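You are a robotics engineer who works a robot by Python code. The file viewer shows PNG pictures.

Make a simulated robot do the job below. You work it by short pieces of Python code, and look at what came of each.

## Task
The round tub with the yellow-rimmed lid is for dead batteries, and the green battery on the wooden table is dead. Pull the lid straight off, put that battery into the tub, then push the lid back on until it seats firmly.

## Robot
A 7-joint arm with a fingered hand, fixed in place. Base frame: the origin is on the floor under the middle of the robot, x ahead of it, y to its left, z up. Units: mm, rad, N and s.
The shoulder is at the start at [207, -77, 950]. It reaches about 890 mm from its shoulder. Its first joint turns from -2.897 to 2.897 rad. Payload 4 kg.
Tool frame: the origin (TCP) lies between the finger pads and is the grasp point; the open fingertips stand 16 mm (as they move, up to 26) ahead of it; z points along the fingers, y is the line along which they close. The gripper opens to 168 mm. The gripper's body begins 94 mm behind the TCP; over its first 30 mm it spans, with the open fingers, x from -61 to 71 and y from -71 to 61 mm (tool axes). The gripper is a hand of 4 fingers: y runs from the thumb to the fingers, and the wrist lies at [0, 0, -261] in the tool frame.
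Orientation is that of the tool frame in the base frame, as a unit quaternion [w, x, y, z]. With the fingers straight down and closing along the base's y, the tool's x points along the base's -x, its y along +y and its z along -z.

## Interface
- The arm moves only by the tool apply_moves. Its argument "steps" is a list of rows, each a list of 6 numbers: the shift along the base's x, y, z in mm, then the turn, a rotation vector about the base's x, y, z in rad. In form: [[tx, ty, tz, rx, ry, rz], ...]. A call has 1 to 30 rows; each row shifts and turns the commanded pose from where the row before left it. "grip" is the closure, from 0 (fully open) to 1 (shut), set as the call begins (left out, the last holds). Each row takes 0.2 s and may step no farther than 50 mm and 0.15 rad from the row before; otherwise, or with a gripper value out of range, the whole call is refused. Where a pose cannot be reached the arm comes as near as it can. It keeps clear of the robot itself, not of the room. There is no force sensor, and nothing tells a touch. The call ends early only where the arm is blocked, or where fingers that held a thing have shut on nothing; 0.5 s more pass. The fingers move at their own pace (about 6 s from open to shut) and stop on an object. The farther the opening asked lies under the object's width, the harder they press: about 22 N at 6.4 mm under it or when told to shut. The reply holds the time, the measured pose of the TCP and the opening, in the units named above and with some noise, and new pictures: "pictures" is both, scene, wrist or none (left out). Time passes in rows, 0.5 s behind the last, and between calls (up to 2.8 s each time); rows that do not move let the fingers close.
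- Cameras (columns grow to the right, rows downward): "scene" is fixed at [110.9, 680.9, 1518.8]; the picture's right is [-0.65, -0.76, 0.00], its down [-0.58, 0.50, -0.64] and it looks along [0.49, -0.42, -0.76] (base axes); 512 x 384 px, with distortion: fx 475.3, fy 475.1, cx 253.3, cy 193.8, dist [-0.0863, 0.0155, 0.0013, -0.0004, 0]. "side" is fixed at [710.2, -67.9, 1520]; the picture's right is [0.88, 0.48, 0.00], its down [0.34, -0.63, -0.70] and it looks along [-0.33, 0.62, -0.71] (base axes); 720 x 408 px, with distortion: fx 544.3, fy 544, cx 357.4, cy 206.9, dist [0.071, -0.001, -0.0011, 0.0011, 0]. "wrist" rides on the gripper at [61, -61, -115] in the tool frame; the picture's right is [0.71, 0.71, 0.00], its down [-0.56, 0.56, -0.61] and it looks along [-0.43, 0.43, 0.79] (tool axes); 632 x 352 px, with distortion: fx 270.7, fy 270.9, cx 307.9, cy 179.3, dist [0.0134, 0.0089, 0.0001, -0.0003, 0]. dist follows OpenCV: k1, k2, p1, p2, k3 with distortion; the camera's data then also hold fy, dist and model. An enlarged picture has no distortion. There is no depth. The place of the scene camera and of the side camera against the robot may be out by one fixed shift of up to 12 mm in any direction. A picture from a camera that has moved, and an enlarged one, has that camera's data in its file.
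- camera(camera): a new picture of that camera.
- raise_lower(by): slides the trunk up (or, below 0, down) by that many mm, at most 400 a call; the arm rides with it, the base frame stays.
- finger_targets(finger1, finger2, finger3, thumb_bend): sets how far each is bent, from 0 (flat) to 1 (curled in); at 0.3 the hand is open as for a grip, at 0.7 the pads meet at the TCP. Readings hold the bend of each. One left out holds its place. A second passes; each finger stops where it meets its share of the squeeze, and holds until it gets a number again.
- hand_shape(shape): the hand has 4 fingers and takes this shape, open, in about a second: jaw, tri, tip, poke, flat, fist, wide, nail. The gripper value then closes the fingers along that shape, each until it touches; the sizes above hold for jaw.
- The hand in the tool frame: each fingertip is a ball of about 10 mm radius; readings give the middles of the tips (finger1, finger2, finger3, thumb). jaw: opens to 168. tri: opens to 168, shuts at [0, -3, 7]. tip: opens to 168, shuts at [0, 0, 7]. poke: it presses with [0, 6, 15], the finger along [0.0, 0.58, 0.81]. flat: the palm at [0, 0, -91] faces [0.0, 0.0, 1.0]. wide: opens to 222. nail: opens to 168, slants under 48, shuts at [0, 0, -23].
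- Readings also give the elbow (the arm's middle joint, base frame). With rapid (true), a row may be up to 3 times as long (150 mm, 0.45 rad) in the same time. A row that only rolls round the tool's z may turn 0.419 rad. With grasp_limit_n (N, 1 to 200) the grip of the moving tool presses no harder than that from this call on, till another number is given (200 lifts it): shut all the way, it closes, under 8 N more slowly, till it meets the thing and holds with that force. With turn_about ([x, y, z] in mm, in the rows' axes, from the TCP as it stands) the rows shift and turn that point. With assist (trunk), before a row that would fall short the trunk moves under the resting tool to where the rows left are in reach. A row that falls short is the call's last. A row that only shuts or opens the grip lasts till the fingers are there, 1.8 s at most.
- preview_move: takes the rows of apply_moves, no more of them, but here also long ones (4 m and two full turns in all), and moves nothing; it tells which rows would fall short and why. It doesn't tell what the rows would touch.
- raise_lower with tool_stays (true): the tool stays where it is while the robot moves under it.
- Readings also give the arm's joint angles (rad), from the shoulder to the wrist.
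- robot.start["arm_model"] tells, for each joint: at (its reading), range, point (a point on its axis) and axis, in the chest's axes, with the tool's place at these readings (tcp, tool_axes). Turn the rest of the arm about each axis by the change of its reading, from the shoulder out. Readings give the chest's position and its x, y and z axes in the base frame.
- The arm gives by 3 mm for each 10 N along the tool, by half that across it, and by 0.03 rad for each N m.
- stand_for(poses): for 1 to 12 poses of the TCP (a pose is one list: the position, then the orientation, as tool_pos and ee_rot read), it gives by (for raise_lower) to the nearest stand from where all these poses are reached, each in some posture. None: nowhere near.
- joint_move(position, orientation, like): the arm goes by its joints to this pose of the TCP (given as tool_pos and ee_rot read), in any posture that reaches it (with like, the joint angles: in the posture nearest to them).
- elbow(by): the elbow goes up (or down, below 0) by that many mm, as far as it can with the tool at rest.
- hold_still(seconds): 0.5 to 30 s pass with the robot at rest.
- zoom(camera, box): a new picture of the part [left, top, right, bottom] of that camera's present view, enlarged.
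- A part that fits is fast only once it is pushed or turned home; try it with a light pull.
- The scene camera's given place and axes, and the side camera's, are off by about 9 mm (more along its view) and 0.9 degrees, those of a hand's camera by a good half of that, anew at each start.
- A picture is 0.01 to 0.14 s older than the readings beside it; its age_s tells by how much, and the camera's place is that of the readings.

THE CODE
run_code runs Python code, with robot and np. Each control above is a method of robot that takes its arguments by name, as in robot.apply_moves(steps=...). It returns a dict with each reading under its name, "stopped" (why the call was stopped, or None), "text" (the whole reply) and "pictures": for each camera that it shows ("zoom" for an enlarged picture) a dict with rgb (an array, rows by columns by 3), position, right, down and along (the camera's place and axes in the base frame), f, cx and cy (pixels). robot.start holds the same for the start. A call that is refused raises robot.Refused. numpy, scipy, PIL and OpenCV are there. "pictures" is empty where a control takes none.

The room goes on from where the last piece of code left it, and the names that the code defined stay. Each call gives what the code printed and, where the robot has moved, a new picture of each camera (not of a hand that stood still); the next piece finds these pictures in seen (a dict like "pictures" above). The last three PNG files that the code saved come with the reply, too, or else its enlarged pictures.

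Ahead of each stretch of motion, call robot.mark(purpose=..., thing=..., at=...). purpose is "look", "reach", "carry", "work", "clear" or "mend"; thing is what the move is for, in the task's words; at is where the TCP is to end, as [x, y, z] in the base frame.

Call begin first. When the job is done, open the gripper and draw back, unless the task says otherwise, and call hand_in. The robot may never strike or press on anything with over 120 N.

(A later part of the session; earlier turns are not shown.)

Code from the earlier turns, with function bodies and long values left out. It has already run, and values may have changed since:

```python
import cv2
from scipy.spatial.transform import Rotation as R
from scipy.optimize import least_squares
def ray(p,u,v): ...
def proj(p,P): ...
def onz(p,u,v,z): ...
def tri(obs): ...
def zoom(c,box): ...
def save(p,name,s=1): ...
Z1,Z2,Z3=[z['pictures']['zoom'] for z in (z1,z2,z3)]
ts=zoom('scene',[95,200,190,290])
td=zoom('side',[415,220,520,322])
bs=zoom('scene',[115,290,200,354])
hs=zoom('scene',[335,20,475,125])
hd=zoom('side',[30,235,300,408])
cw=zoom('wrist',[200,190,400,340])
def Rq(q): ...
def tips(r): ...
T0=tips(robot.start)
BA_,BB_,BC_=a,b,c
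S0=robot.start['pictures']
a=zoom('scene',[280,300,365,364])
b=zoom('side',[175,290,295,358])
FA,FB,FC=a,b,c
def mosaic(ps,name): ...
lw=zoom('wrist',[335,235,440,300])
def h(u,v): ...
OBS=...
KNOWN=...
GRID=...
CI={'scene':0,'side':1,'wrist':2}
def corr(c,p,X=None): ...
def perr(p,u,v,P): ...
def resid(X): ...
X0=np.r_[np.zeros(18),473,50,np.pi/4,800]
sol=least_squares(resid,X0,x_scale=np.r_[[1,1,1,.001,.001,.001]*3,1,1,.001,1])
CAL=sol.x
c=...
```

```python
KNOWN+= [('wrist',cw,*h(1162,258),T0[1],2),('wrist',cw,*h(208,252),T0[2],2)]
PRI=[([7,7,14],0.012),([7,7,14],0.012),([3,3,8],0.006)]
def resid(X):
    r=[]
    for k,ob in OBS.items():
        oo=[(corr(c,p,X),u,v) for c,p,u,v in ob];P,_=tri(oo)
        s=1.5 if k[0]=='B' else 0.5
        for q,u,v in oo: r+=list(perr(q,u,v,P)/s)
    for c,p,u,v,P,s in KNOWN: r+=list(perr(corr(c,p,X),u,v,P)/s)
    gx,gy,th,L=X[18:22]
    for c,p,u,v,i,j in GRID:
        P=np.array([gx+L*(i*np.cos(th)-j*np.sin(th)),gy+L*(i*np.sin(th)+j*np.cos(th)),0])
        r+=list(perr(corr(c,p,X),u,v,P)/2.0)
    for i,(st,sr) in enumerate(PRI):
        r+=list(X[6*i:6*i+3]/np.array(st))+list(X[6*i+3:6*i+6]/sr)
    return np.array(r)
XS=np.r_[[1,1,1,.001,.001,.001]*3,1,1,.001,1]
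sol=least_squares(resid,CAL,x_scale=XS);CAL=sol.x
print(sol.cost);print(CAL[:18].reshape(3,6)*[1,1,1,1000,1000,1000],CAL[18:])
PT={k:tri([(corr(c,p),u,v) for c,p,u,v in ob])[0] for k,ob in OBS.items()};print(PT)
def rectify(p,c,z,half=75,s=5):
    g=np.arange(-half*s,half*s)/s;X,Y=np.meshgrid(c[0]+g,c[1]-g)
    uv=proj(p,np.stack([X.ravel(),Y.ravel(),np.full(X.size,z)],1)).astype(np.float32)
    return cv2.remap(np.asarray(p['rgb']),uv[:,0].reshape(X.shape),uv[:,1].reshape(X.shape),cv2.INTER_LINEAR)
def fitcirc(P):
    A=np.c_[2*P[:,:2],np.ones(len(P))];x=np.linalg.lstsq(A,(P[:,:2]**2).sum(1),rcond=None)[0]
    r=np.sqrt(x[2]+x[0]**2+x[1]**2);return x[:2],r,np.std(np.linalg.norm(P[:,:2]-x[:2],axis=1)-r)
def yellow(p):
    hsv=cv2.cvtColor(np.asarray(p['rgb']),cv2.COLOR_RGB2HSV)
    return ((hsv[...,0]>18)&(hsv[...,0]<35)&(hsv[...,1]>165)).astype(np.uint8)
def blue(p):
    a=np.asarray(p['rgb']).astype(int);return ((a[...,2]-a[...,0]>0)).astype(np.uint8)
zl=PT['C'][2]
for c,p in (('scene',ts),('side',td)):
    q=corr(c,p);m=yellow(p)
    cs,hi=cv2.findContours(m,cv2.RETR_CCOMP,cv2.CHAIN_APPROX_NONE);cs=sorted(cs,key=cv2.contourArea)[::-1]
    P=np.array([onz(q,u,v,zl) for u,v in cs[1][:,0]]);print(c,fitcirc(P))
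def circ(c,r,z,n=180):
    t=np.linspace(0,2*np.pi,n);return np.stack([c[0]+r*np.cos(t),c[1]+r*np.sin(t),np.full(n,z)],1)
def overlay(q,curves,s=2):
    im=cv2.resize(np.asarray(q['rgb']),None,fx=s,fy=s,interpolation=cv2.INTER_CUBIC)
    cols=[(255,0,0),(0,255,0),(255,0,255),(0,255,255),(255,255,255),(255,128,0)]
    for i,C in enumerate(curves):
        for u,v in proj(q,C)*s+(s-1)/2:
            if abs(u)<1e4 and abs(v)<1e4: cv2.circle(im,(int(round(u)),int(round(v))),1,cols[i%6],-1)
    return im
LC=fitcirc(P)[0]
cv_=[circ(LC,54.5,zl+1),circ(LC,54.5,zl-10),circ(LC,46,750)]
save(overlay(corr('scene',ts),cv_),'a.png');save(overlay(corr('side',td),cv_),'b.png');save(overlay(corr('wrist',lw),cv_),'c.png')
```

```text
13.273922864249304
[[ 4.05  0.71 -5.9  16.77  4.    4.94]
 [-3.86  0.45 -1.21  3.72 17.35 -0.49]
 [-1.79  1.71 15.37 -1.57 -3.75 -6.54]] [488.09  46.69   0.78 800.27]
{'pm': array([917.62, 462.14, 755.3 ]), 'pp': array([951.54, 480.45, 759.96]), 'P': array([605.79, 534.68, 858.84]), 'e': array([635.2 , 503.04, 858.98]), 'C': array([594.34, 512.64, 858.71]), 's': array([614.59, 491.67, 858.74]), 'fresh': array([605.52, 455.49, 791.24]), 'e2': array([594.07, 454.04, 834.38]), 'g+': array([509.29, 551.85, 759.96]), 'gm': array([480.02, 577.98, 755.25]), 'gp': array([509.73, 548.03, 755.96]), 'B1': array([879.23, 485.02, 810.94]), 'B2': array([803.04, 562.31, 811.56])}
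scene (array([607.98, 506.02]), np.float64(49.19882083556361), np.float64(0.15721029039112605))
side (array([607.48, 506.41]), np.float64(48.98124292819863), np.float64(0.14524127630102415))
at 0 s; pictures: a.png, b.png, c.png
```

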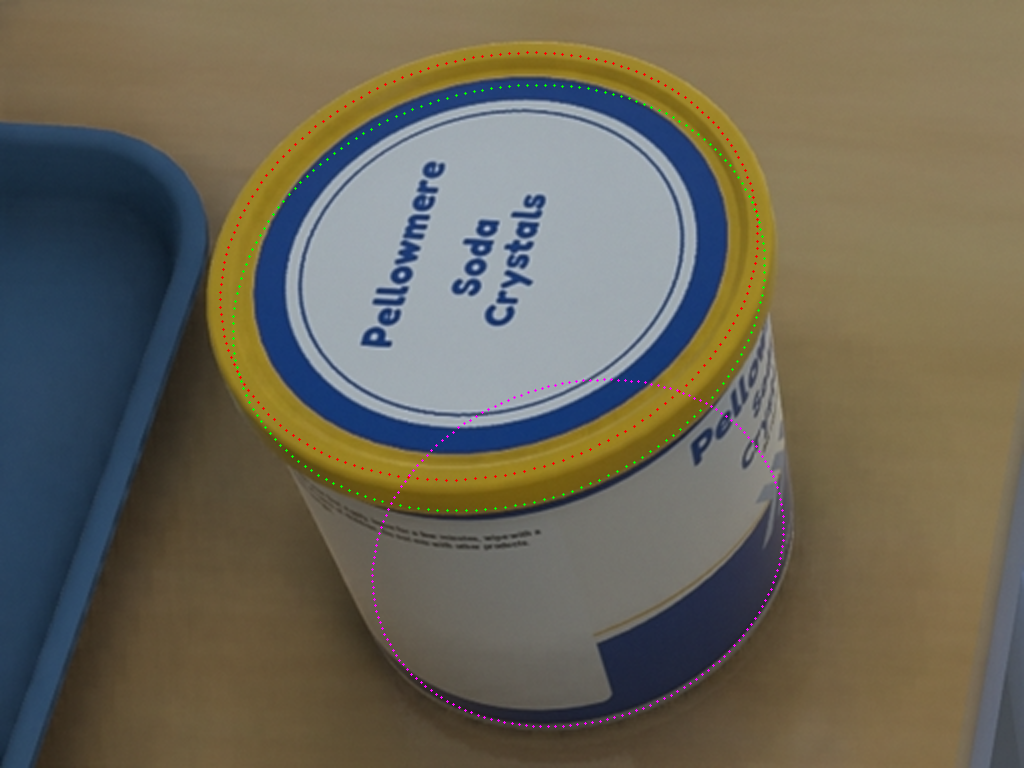

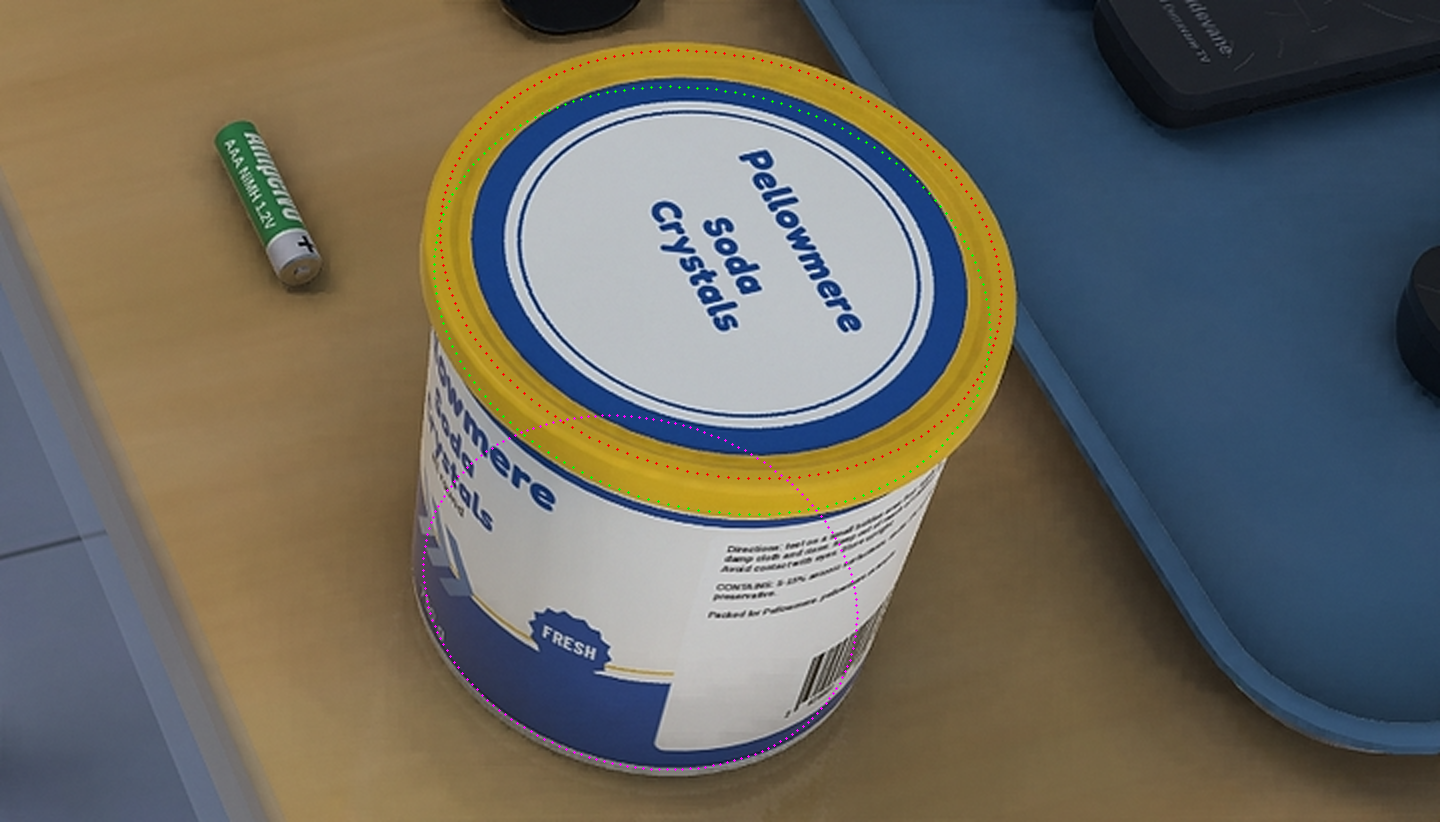

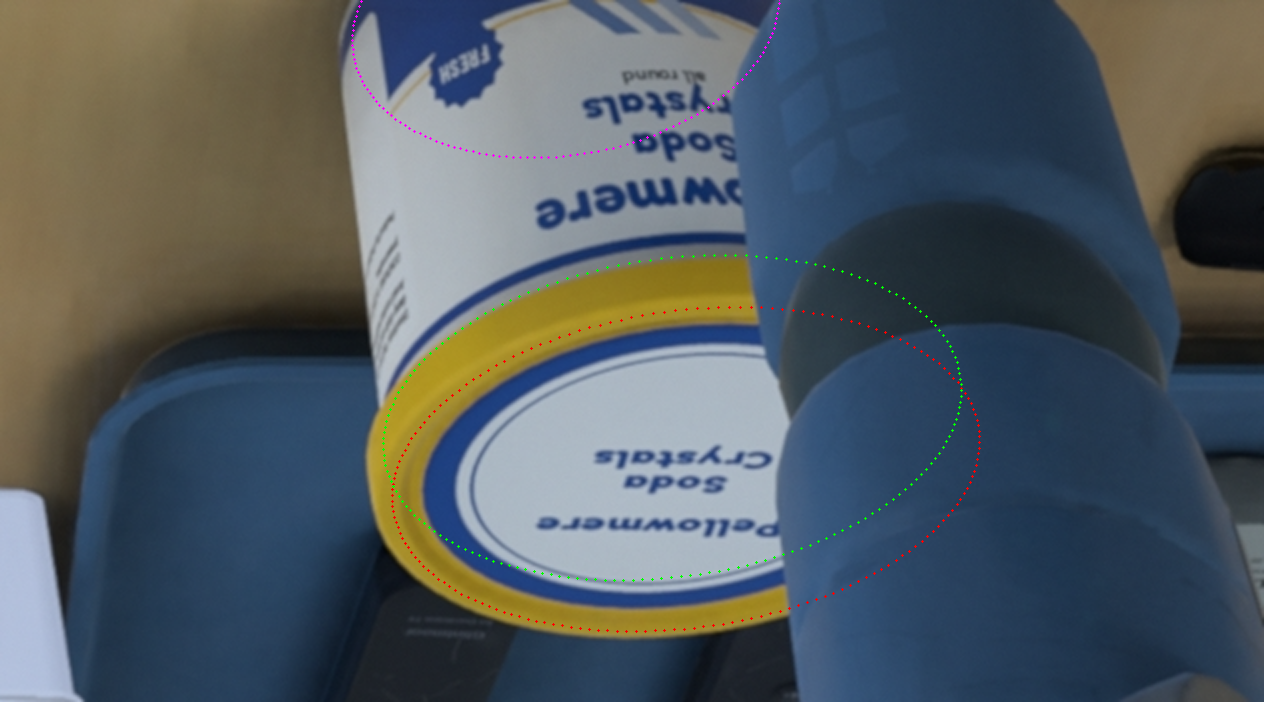

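```python
LC=np.array([607.7,506.2])
# space-carve the lid profile
ms=[]
for c,p in (('scene',ts),('side',td)):
    m=yellow(p);cs,hi=cv2.findContours(m,cv2.RETR_EXTERNAL,cv2.CHAIN_APPROX_NONE);cc=max(cs,key=cv2.contourArea)
    mm=np.zeros_like(m);cv2.drawContours(mm,[cv2.convexHull(cc)],-1,1,-1);ms.append((corr(c,p),mm))
for z in range(844,866):
    best=0
    for r in np.arange(48,62,0.2):
        ok=1
        for q,mm in ms:
            uv=np.round(proj(q,circ(LC,r,z))).astype(int);ok=min(ok,mm[uv[:,1],uv[:,0]].mean())
        if ok>0.9: best=r
    print(z,round(best,1),end=' | ')
print()
R0=Rq([0,0,1,0])
def ori(yaw,lean,az):
    ax=np.array([np.sin(az),-np.cos(az),0])
    return R.from_rotvec(ax*lean)*R.from_rotvec([0,0,yaw])*R0
def quat(r): q=r.as_quat();return [float(q[3]),float(q[0]),float(q[1]),float(q[2])]
def azi(P): return np.arctan2(P[1],P[0]-60)
for nm,P in (('lid',[607.7,506.2,860]),('bat',[495,563,735]),('park',[690,400,765])):
    print(nm,np.hypot(P[0]-60,P[1]),np.degrees(azi(P)))
    for lean in (0.08,0.12,0.15,0.18,0.21,0.25,0.3,0.35,0.4):
        print('  ',lean,robot.stand_for(poses=[P+quat(ori(0,lean,azi(P)))])['text'],end=';')
    print()
for u,v in ((222,140),(205,250),(184,380)):print(onz(corr('scene',S0['scene']),u,v,750))
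im1=rectify(corr('scene',S0['scene']),[620,520],750,300,1.5);im2=rectify(corr('side',S0['side']),[620,520],750,300,1.5)
mosaic([im1,im2],'a.png')
```

```text
844 51.4 | 845 52.2 | 846 53.0 | 847 53.8 | 848 54.4 | 849 55.2 | 850 55.8 | 851 56.2 | 852 56.6 | 853 56.8 | 854 57.0 | 855 57.2 | 856 57.2 | 857 57.4 | 858 57.2 | 859 57.0 | 860 56.4 | 861 55.6 | 862 54.8 | 863 54.0 | 864 53.0 | 865 52.2 | 
lid 745.7973786491879 42.74499762203394
   0.08 by: None;   0.12 by: None;   0.15 by: None;   0.18 by: None;   0.21 by: None;   0.25 by: None;   0.3 by: None;   0.35 by: None;   0.4 by: None;
bat 711.4731196608907 52.30865603902157
   0.08 by: None;   0.12 by: None;   0.15 by: None;   0.18 by: None;   0.21 by: None;   0.25 by: None;   0.3 by: None;   0.35 by: None;   0.4 by: None;
park 746.2573282722254 32.41230661835121
   0.08 by: None;   0.12 by: None;   0.15 by: None;   0.18 by: None;   0.21 by: None;   0.25 by: None;   0.3 by: None;   0.35 by: 0.0;   0.4 by: 0.0;
[791.36 182.94 750.  ]
[564.96 405.89 750.  ]
[384.26 586.96 750.  ]
at 0 s; pictures: scene, wrist, side, a.png
```

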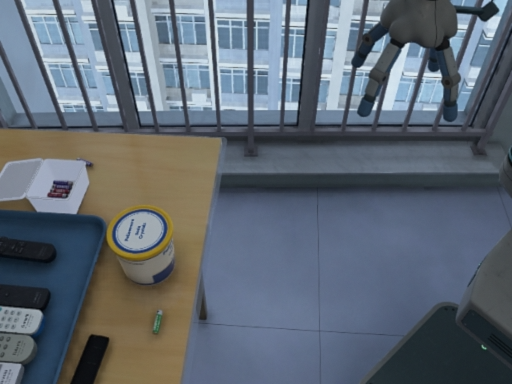

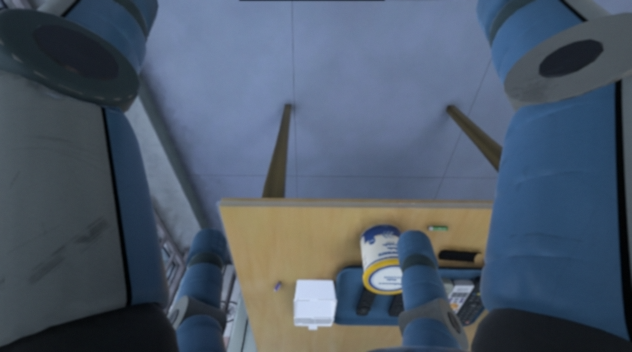

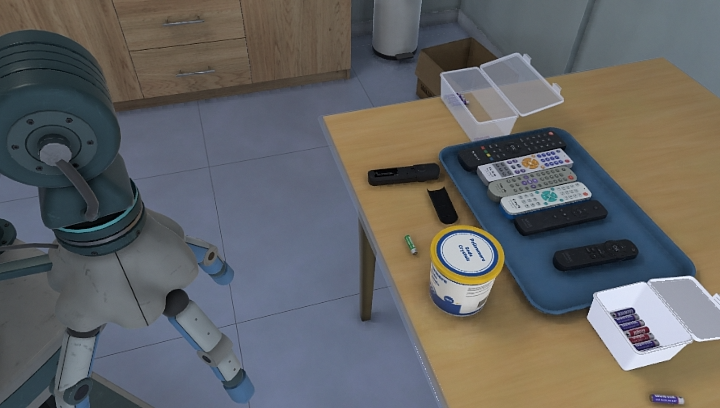

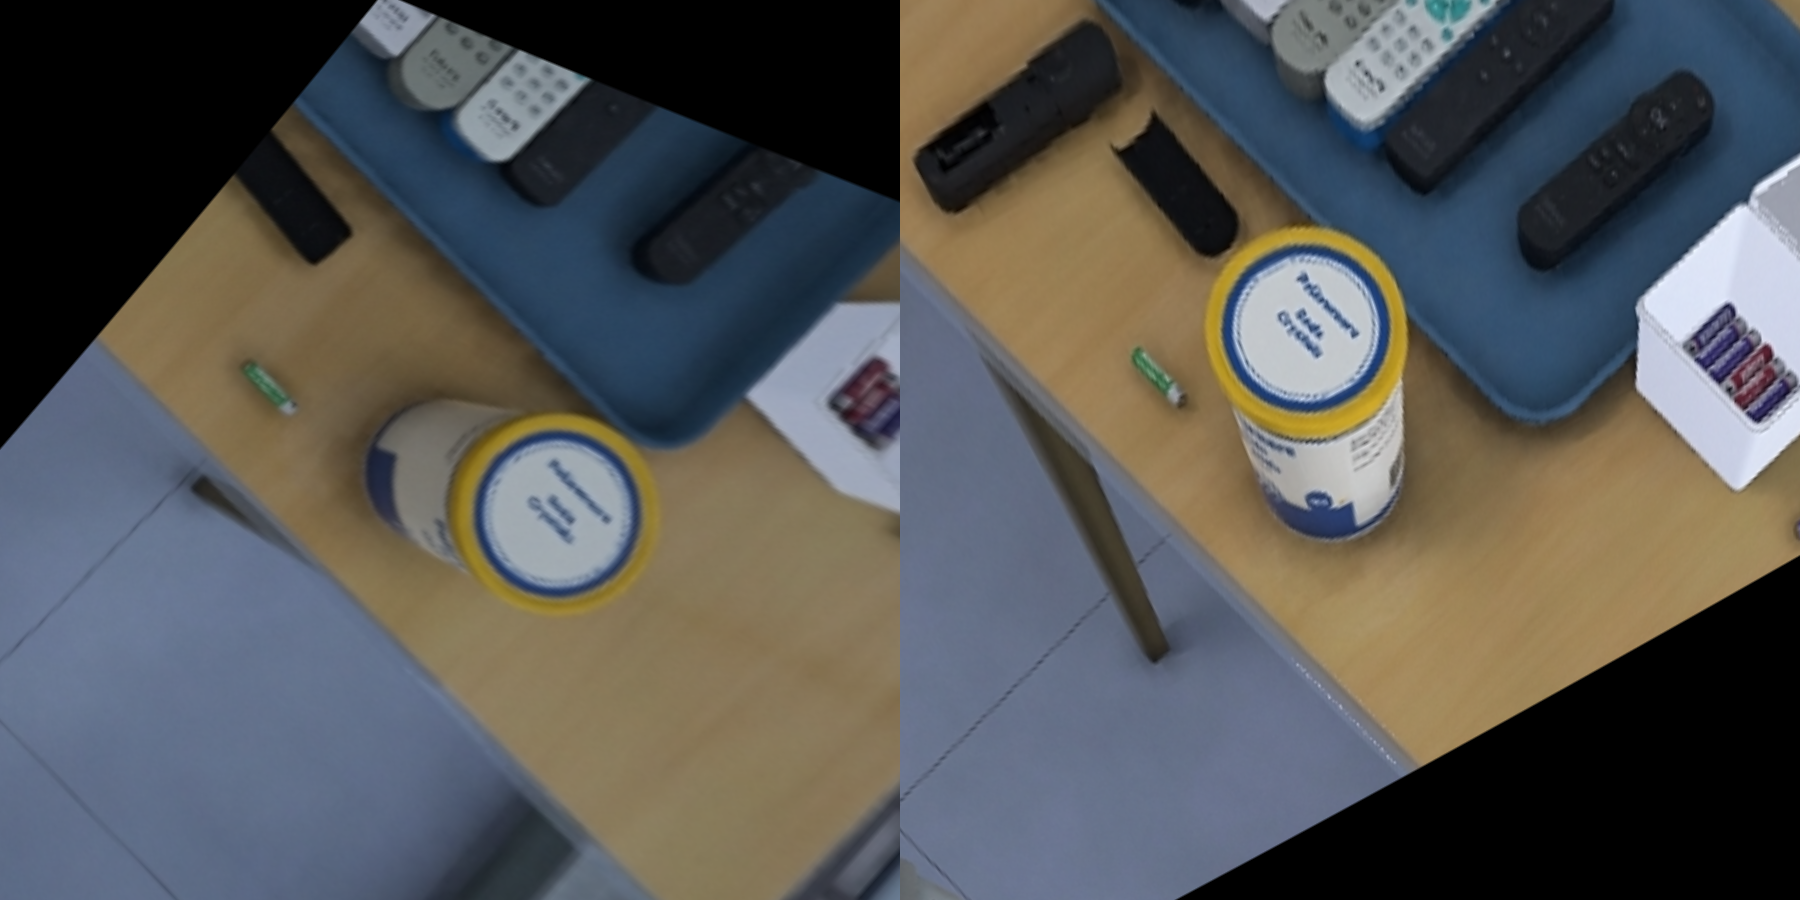

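```python
AM=robot.start['arm_model'];q0=np.array(AM['at']);RG=np.array(AM['range'])
def fk(q,chest=1029.6):
    T=np.eye(4);pts=[]
    for qi,a,p,ax in zip(q,q0,AM['point'],AM['axis']):
        p=np.array(p);pts.append(T[:3,:3]@p+T[:3,3]);M=R.from_rotvec(np.array(ax)*(qi-a)).as_matrix();Ti=np.eye(4);Ti[:3,:3]=M;Ti[:3,3]=p-M@p;T=T@Ti
    o=np.array([0,0,chest])
    return T[:3,:3]@AM['tcp']+T[:3,3]+o,R.from_matrix(T[:3,:3]@np.array(AM['tool_axes']).T),np.array(pts)+o
P0=np.array(robot.start['tool_pos'])
def prev(poses,P=None,Rr=None):
    P=P0 if P is None else P;Rr=R0 if Rr is None else Rr;rows=[]
    for p,r in poses:
        rows.append(list(np.array(p,float)-P)+list((r*Rr.inv()).as_rotvec()));P=np.array(p,float);Rr=r
    return robot.preview_move(steps=[[float(x) for x in r] for r in rows])['text'].split('\nfingertips')[0]
for nm,P in (('lid',[607.7,506.2,860]),('bat',[495,563,735]),('park',[690,400,765])):
    print(nm)
    for lean in (0.0,0.05,0.1,0.13,0.16,0.2,0.25,0.3):
        print('  ',lean,prev([(P,ori(0,lean,azi(P)))])[:330])
```

```text
lid
   0.0 would fall short: row 1 (row 1: the arm can't take that pose from this posture; short by 44.0 mm and 0.0 rad; no clear posture reaches the last pose from here; it does with the tool turned by [0.192, -0.192, 0.0] rad about the base axes; with assist the robot looks for a place from which the rows are in reach)
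   0.05 would fall short: row 1 (row 1: the arm can't take that pose from this posture; short by 28.0 mm and 0.0 rad; no clear posture reaches the last pose from here; it does with the tool turned by [0.262, 0.0, 0.017] rad about the base axes; with assist the robot looks for a place from which the rows are in reach)
   0.1 would fall short: row 1 (row 1: the arm can't take that pose from this posture; short by 10.0 mm and 0.0 rad; the last pose is in reach with the trunk moved by 50.0 mm; with assist the robot looks for a place from which the rows are in reach)
   0.13 every row is in reach
   0.16 every row is in reach
   0.2 every row is in reach
   0.25 every row is in reach
   0.3 every row is in reach
bat
   0.0 every row is in reach
   0.05 every row is in reach
   0.1 every row is in reach
   0.13 every row is in reach
   0.16 every row is in reach
   0.2 every row is in reach
   0.25 every row is in reach
   0.3 every row is in reach
park
   0.0 would fall short: row 1 (row 1: the arm can't take that pose from this posture; short by 34.0 mm and 0.0 rad; no clear posture reaches the last pose from here; it does with the tool turned by [0.192, -0.192, 0.0] rad about the base axes; with assist the robot looks for a place from which the rows are in reach)
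   0.05 would fall short: row 1 (row 1: the arm can't take that pose from this posture; short by 17.0 mm and 0.0 rad; no clear posture reaches the last pose from here; it does with the tool turned by [0.262, 0.0, 0.017] rad about the base axes; with assist the robot looks for a place from which the rows are in reach)
   0.1 every row is in reach
   0.13 every row is in reach
   0.16 every row is in reach
   0.2 every row is in reach
   0.25 every row is in reach
   0.3 every row is in reach
at 0 s; pictures: scene, wrist, side
```

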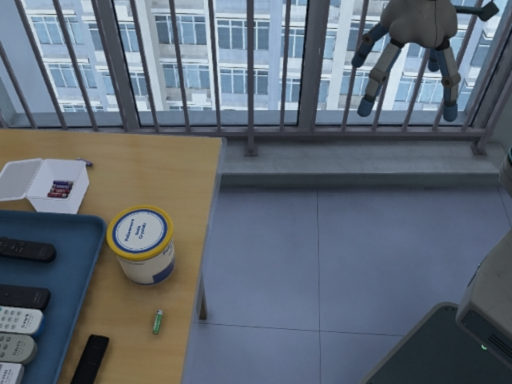

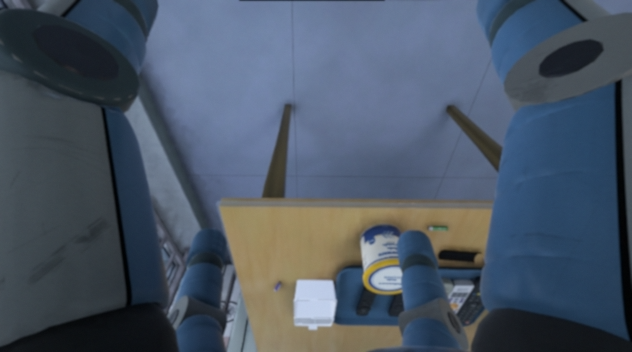

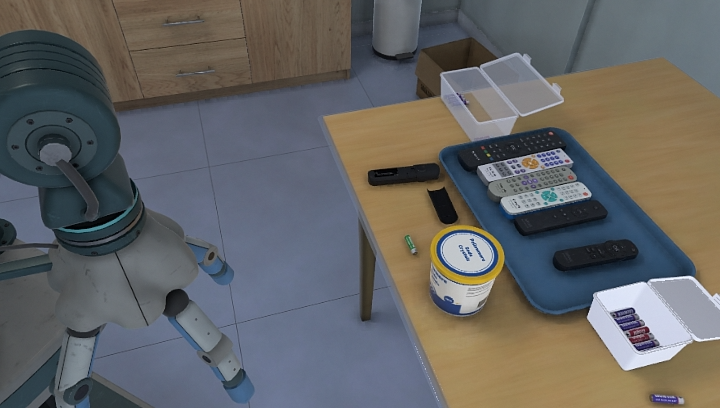

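```python
from scipy.interpolate import CubicSpline, PchipInterpolator
from scipy.spatial.transform import Slerp
CP=np.array([425.0,83.0,1069.0]);CR=R0
def plan(P1,R1=None,via=(),n=None,speed=180,rfrac=(0,1),P=None,Rr=None):
    """smooth Bezier path (via = control points), eased in time"""
    P=CP if P is None else np.array(P,float);Rr=CR if Rr is None else Rr;R1=Rr if R1 is None else R1
    C=np.array([P]+[np.array(v,float) for v in via]+[np.array(P1,float)])
    from math import comb
    t=np.linspace(0,1,400);k=len(C)-1
    B=sum(comb(k,i)*((1-t)**(k-i)*t**i)[:,None]*C[i] for i in range(k+1))
    s=np.r_[0,np.cumsum(np.linalg.norm(np.diff(B,axis=0),axis=1))];L=s[-1]
    ang=(R1*Rr.inv()).magnitude()
    if n is None: n=int(max(2,np.ceil(L/(speed*0.2)*1.3),np.ceil(ang/0.1/(rfrac[1]-rfrac[0])*1.1)))
    x=np.linspace(0,1,n+1);e=0.45*x+0.55*(3*x**2-2*x**3)
    pts=np.stack([np.interp(e*L,s,B[:,i]) for i in range(3)],1) if L>1e-6 else np.tile(P,(n+1,1))
    rs=Slerp([0,1],R.concatenate([Rr,R1]))(np.clip((e-rfrac[0])/(rfrac[1]-rfrac[0]),0,1))
    return [[float(v) for v in np.r_[pts[i+1]-pts[i],(rs[i+1]*rs[i].inv()).as_rotvec()]] for i in range(n)]
LOG=[]
def run(rows,**kw):
    global CP,CR,last
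    last=robot.apply_moves(steps=rows,**kw)
    for r in rows: CP=CP+np.array(r[:3]);CR=R.from_rotvec(r[3:])*CR
    rep(last);LOG.append(last);return last
def rep(r):
    print('t',r['time_s'],'stopped',r['stopped'],'pos',r['tool_pos'],'err',np.array(r['tool_pos'])-CP,'rerr',1000*(Rq(r['ee_rot'])*CR.inv()).as_rotvec(),'gap',r['finger_gap'],'bend',r['bend'])
    print(' tips tool',r['fingertips'],'\n tips base',tips(r).round(1).tolist(),'\n q',r['joint angles'],'chest',r['chest position'])
AZ=azi(LC);RL=ori(AZ,0.22,AZ)
def tcp_for(P,Rr,off): return np.array(P,float)-Rr.apply(off)
HOV=tcp_for([*LC,895],RL,[0,0,15])
rows=plan(HOV,RL,via=[HOV+[-45,-60,90]],rfrac=(0,0.85))
print(len(rows),np.abs(np.array(rows)).max(0),RL.as_matrix())
print(robot.preview_move(steps=rows+[[0,0,-40,0,0,0]])['text'])
```

```text
18 [12.68 31.08 13.05  0.01  0.02  0.06] [[-0.72 -0.68  0.16]
 [-0.66  0.73  0.15]
 [-0.22 -0.   -0.98]]
every row is in reach
fingertips at the last pose, as now bent (base frame): [[540.0, 444.0, 842.0], [543.0, 573.0, 863.0], [673.0, 567.0, 883.0], [670.0, 437.0, 863.0]]
at 0 s; pictures: scene, wrist, side
```

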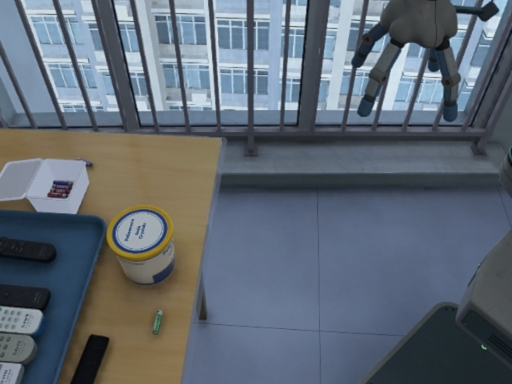

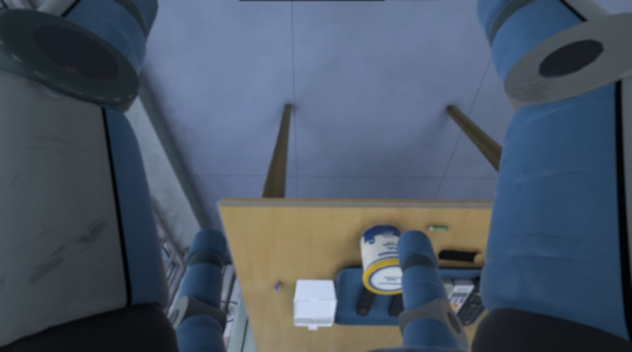

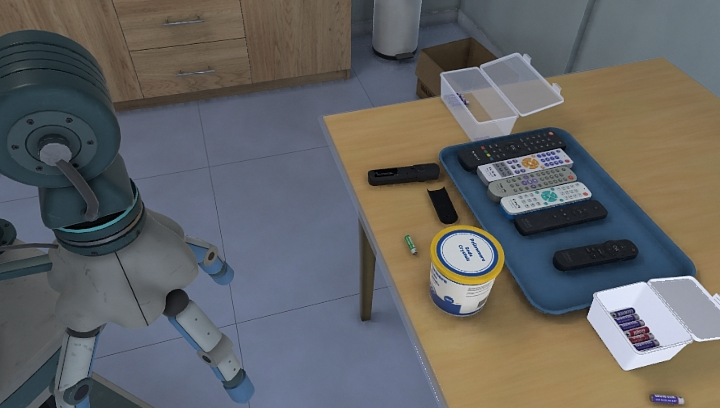

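```python
GR=tcp_for([*LC,857],RL,[0,0,15])
robot.mark(purpose='reach',thing='yellow-rimmed lid',at=[float(v) for v in GR.round(1)])
r=robot.hand_shape(shape='tip');rep(r)
r=run(rows,grip=0.18)
```

```text
t 0.9 stopped None pos [424.8, 83.3, 1068.3] err [-0.2  0.3 -0.7] rerr [0. 0. 0.] gap 167.9 bend [0.09, 0.3, 0.09, 0.3]
 tips tool [[120.1, 0.2, -8.3], [0.3, 93.5, 6.8], [-119.9, -0.1, -9.8], [0.1, -92.4, 6.7]] 
 tips base [[304.7, 83.5, 1076.6], [424.5, 176.8, 1061.5], [544.7, 83.2, 1078.1], [424.7, -9.1, 1061.6]] 
 q [0.48, -1.0, -0.18, 1.752, -0.414, 1.569, -0.637] chest [0.0, 0.6, 1029.6]
t 5.0 stopped None pos [604.7, 502.5, 908.8] err [-0.6  -1.48 -0.84] rerr [-2.94  1.56  1.03] gap 137.4 bend [0.04, 0.37, 0.04, 0.38]
 tips tool [[123.6, -0.4, -13.0], [0.2, 77.9, 6.1], [-123.9, -0.4, -13.1], [0.5, -77.8, 6.5]] 
 tips base [[514.4, 418.3, 894.9], [552.6, 560.4, 902.7], [691.6, 582.5, 948.3], [658.2, 446.0, 902.4]] 
 q [-0.545, -0.272, 0.956, 0.698, 0.054, 1.271, -1.553] chest [0.0, 0.6, 1029.7]
at 5 s; pictures: scene, wrist, side
```

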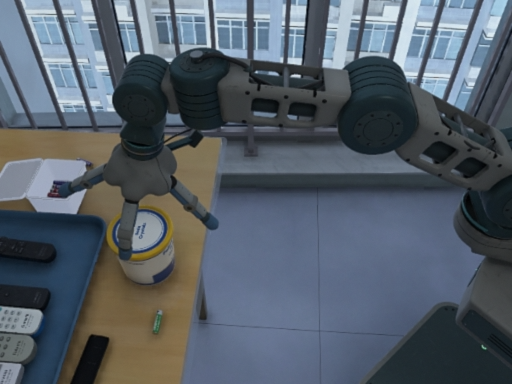

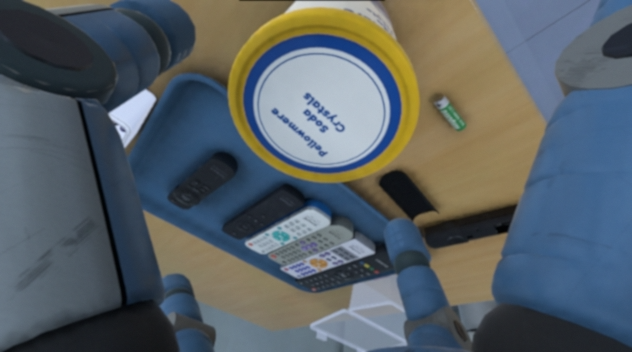

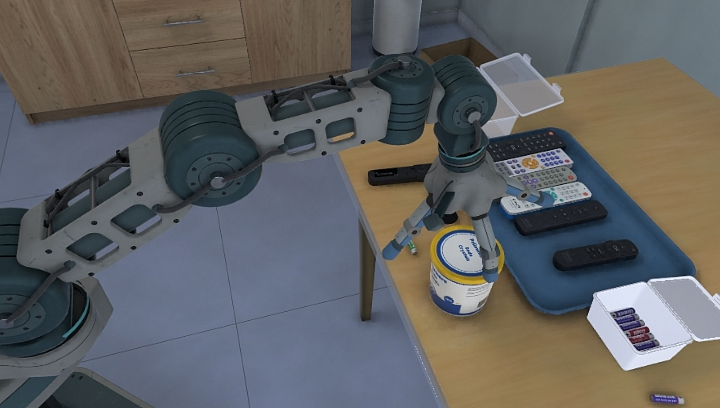

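```python
T1=tips(last);W1=seen['wrist']
s1=zoom('scene',[50,165,230,290]);d1=zoom('side',[375,180,565,300]);w1=zoom('wrist',[215,0,485,195])
def balls(q,T,r=10):
    out=[];t=np.linspace(0,2*np.pi,30)
    for P in T:
        d=P-q['position'];d/=np.linalg.norm(d);a=np.cross(d,[0,0,1]);a/=np.linalg.norm(a);b=np.cross(d,a)
        out.append(P+r*(np.outer(np.cos(t),a)+np.outer(np.sin(t),b)))
    return np.concatenate(out)
for c,p,n in (('scene',s1,'a'),('side',d1,'b'),('wrist',w1,'c')):
    q=corr(c,p);save(overlay(q,[balls(q,T1),circ(LC,49.1,858.8),np.array([PT[k] for k in ('P','e','C','s','g+','gm','gp')])]),n+'.png')
q=corr('wrist',w1);m=yellow(w1)
cs,hi=cv2.findContours(m,cv2.RETR_CCOMP,cv2.CHAIN_APPROX_NONE);cs=sorted(cs,key=cv2.contourArea)[::-1]
P=np.array([onz(q,u,v,858.8) for u,v in cs[1][:,0]]);print(fitcirc(P))
```

```text
(array([607.87, 509.63]), np.float64(48.63990359306833), np.float64(0.12297321232923505))
at 5 s; pictures: a.png, b.png, c.png
```

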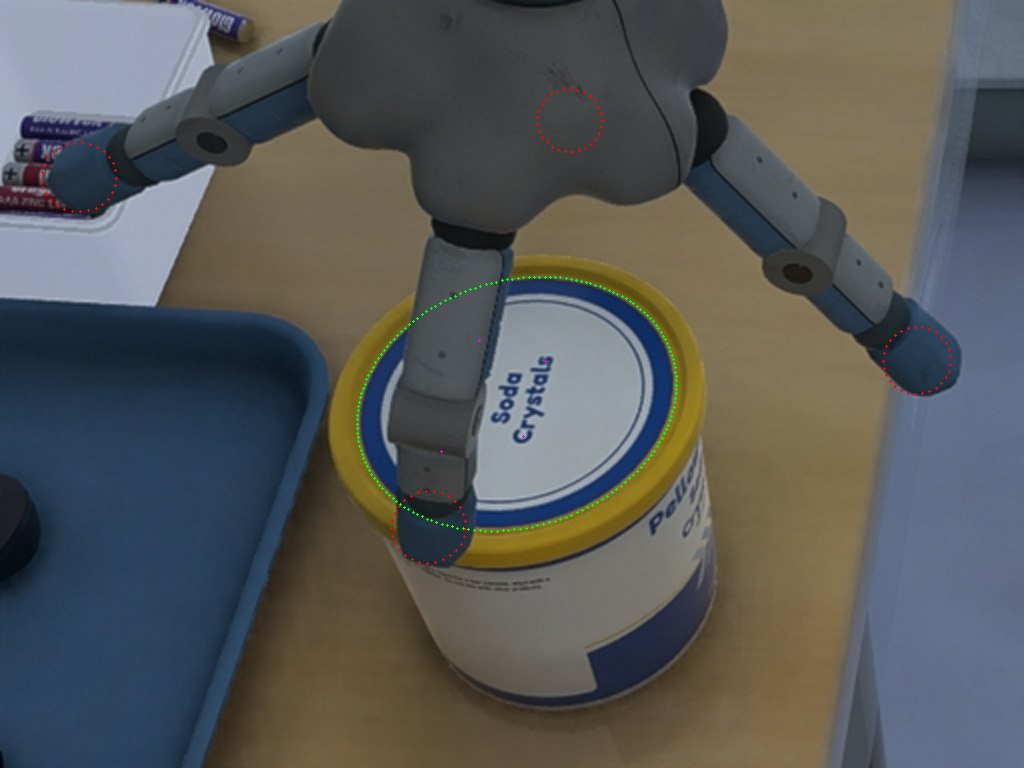

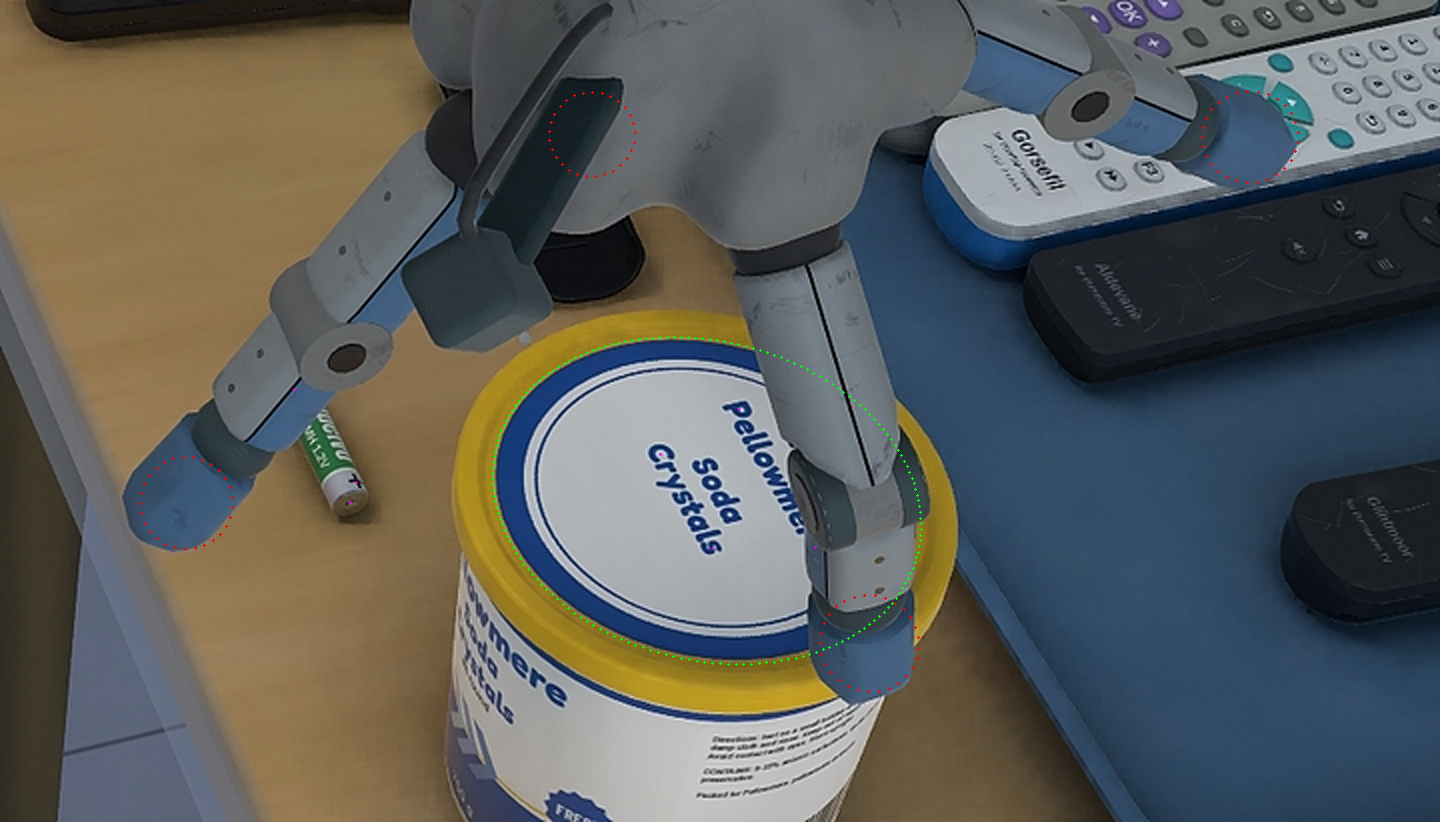

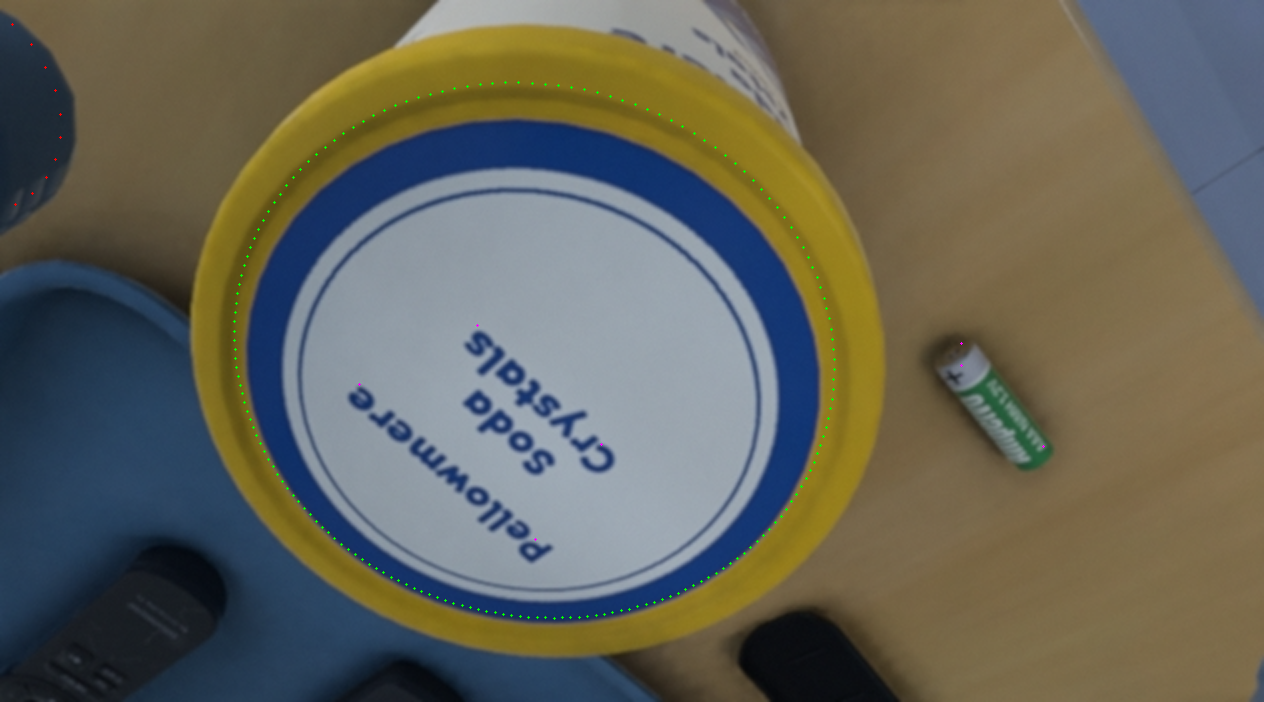

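```python
OBS['P'].append(('wrist',w1,*h(535,551)));OBS['e'].append(('wrist',w1,*h(360,399)));OBS['C'].append(('wrist',w1,*h(600,459)));OBS['s'].append(('wrist',w1,*h(477,342)))
OBS['g+'].append(('wrist',w1,*h(954,377)));OBS['gp'].append(('wrist',w1,*h(957,355)));OBS['gm'].append(('wrist',w1,*h(1036,455)))
KNOWN=KNOWN[:6]+[('wrist',cw,*h(1162,258),T0[1],3),('wrist',cw,*h(208,252),T0[2],3),
 ('scene',s1,*h(923,357),T1[0],1),('scene',s1,*h(433,529),T1[1],1),('scene',s1,*h(82,178),T1[2],1),
 ('side',d1,*h(177,502),T1[0],1),('side',d1,*h(860,650),T1[3],1),('side',d1,*h(1246,138),T1[2],1)]
PRI[2]=([4,4,10],0.008)
sol=least_squares(resid,CAL,x_scale=XS);CAL=sol.x
print(sol.cost);print(CAL[:18].reshape(3,6)*[1,1,1,1000,1000,1000],CAL[18:])
PT={}
for k,ob in OBS.items():
    PT[k],e=tri([(corr(c,p),u,v) for c,p,u,v in ob]);print(k,PT[k],e)
for c,p,u,v,P,s in KNOWN: print(c,perr(corr(c,p),u,v,P))
ZL=np.mean([PT[k][2] for k in 'PeCs'])
def lidcirc(c,p,z):
    q=corr(c,p);cs,hi=cv2.findContours(yellow(p),cv2.RETR_CCOMP,cv2.CHAIN_APPROX_NONE);cs=sorted(cs,key=cv2.contourArea)[::-1]
    return fitcirc(np.array([onz(q,u,v,z) for u,v in cs[1][:,0]]))
for c,p in (('scene',ts),('side',td),('wrist',w1)): print(c,lidcirc(c,p,ZL))
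```

```text
17.801579801375432
[[ 2.96  1.48 -8.19 17.14  4.2   7.37]
 [-3.65  1.51 -2.53  5.89 18.24 -0.73]
 [-2.79  0.21 13.81 -4.43 -2.49 -5.5 ]] [488.32  48.78   0.78 802.22]
pm [918.9  462.85 755.96] [0.26, 0.27, 0.42]
pp [952.76 481.21 760.68] [0.08, 0.08]
P [606.52 536.09 859.07] [0.3, 0.13, 0.19]
e [636.08 504.31 859.27] [0.05, 0.16, 0.1, 0.04]
C [595.04 514.06 858.98] [0.14, 0.08, 0.28, 0.11]
s [615.38 492.95 858.96] [0.28, 0.34, 0.1, 0.07]
fresh [606.32 456.92 791.04] [0.03, 0.03]
e2 [594.84 455.41 834.29] [0.2, 0.2]
g+ [510.04 553.76 760.08] [0.14, 0.26, 0.39]
gm [480.52 579.93 755.21] [0.35, 0.68, 1.12, 0.23]
gp [510.18 549.87 756.06] [0.07, 0.05, 0.24, 0.27]
B1 [880.52 485.77 811.63] [0.78, 1.27, 0.57]
B2 [804.24 563.42 812.3 ] [0.77, 1.57, 1.03]
scene [1.1  0.35 0.09]
scene [-0.38 -0.18 -0.06]
scene [-0.08 -0.46  0.51]
scene [0.87 0.12 0.43]
side [ 0.18 -1.28 -0.81]
side [0.15 0.3  0.04]
wrist [-0.48  0.76  0.78]
wrist [0.12 1.55 0.92]
scene [-0.03  0.79 -0.35]
scene [ 0.27 -0.86  0.36]
scene [-0.4  -0.73 -0.28]
side [ 1.11 -0.14 -0.46]
side [0.19 0.83 0.68]
side [-0.52 -0.53 -0.6 ]
scene (array([608.63, 507.4 ]), np.float64(49.31786687513479), np.float64(0.1634062493857656))
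side (array([608.33, 507.65]), np.float64(49.12490113935221), np.float64(0.16342827383369266))
wrist (array([608.48, 507.94]), np.float64(48.72094075760355), np.float64(0.14008893398291566))
at 5 s; pictures: none, as the robot has not moved
```

```python
LC=np.array([608.5,507.7])
GR=tcp_for([*LC,857.8],RL,[0,0,6.5])+[0.4,0.9,0.7]
robot.mark(purpose='reach',thing='yellow-rimmed lid',at=[float(v) for v in GR.round(1)])
r=run(plan(GR,n=5))
r=run([[0,0,0,0,0,0]],grip=0.40,grasp_limit_n=18)
T2=tips(r)
s2=zoom('scene',[70,180,220,295]);d2=zoom('side',[390,200,550,325]);w2=robot.camera(camera='wrist')['pictures']['wrist']
for c,p,n in (('scene',s2,'a'),('side',d2,'b')):
    q=corr(c,p);save(overlay(q,[balls(q,T2),circ(LC,49.1,859),circ(LC,47.5,750)]),n+'.png')
```

```text
t 6.4 stopped None pos [608.3, 507.3, 863.1] err [ 0.44 -0.34 -1.74] rerr [-2.22 -0.29  0.95] gap 137.4 bend [0.04, 0.37, 0.04, 0.38]
 tips tool [[123.6, -0.4, -13.0], [0.2, 77.9, 6.1], [-123.9, -0.4, -13.1], [0.5, -77.8, 6.5]] 
 tips base [[518.0, 423.1, 849.0], [556.2, 565.2, 857.0], [695.2, 587.3, 902.8], [661.8, 450.8, 856.8]] 
 q [-0.529, -0.293, 1.012, 0.75, 0.044, 1.161, -1.538] chest [0.1, 0.9, 1029.7]
t 7.7 stopped None pos [608.4, 507.1, 862.9] err [ 0.54 -0.54 -1.94] rerr [-2.54  1.73 -2.67] gap 110.4 bend [0.13, 0.43, 0.13, 0.45]
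 tips tool [[114.9, 0.1, -4.6], [0.3, 66.2, 7.6], [-113.7, 0.0, -4.7], [0.4, -64.2, 5.6]] 
 tips base [[525.0, 430.6, 842.7], [564.6, 556.7, 855.4], [689.4, 581.6, 892.0], [652.5, 460.4, 857.4]] 
 q [-0.529, -0.293, 1.012, 0.752, 0.044, 1.161, -1.534] chest [0.1, 0.8, 1029.7]
at 8 s; pictures: scene, wrist, side, a.png, b.png
```

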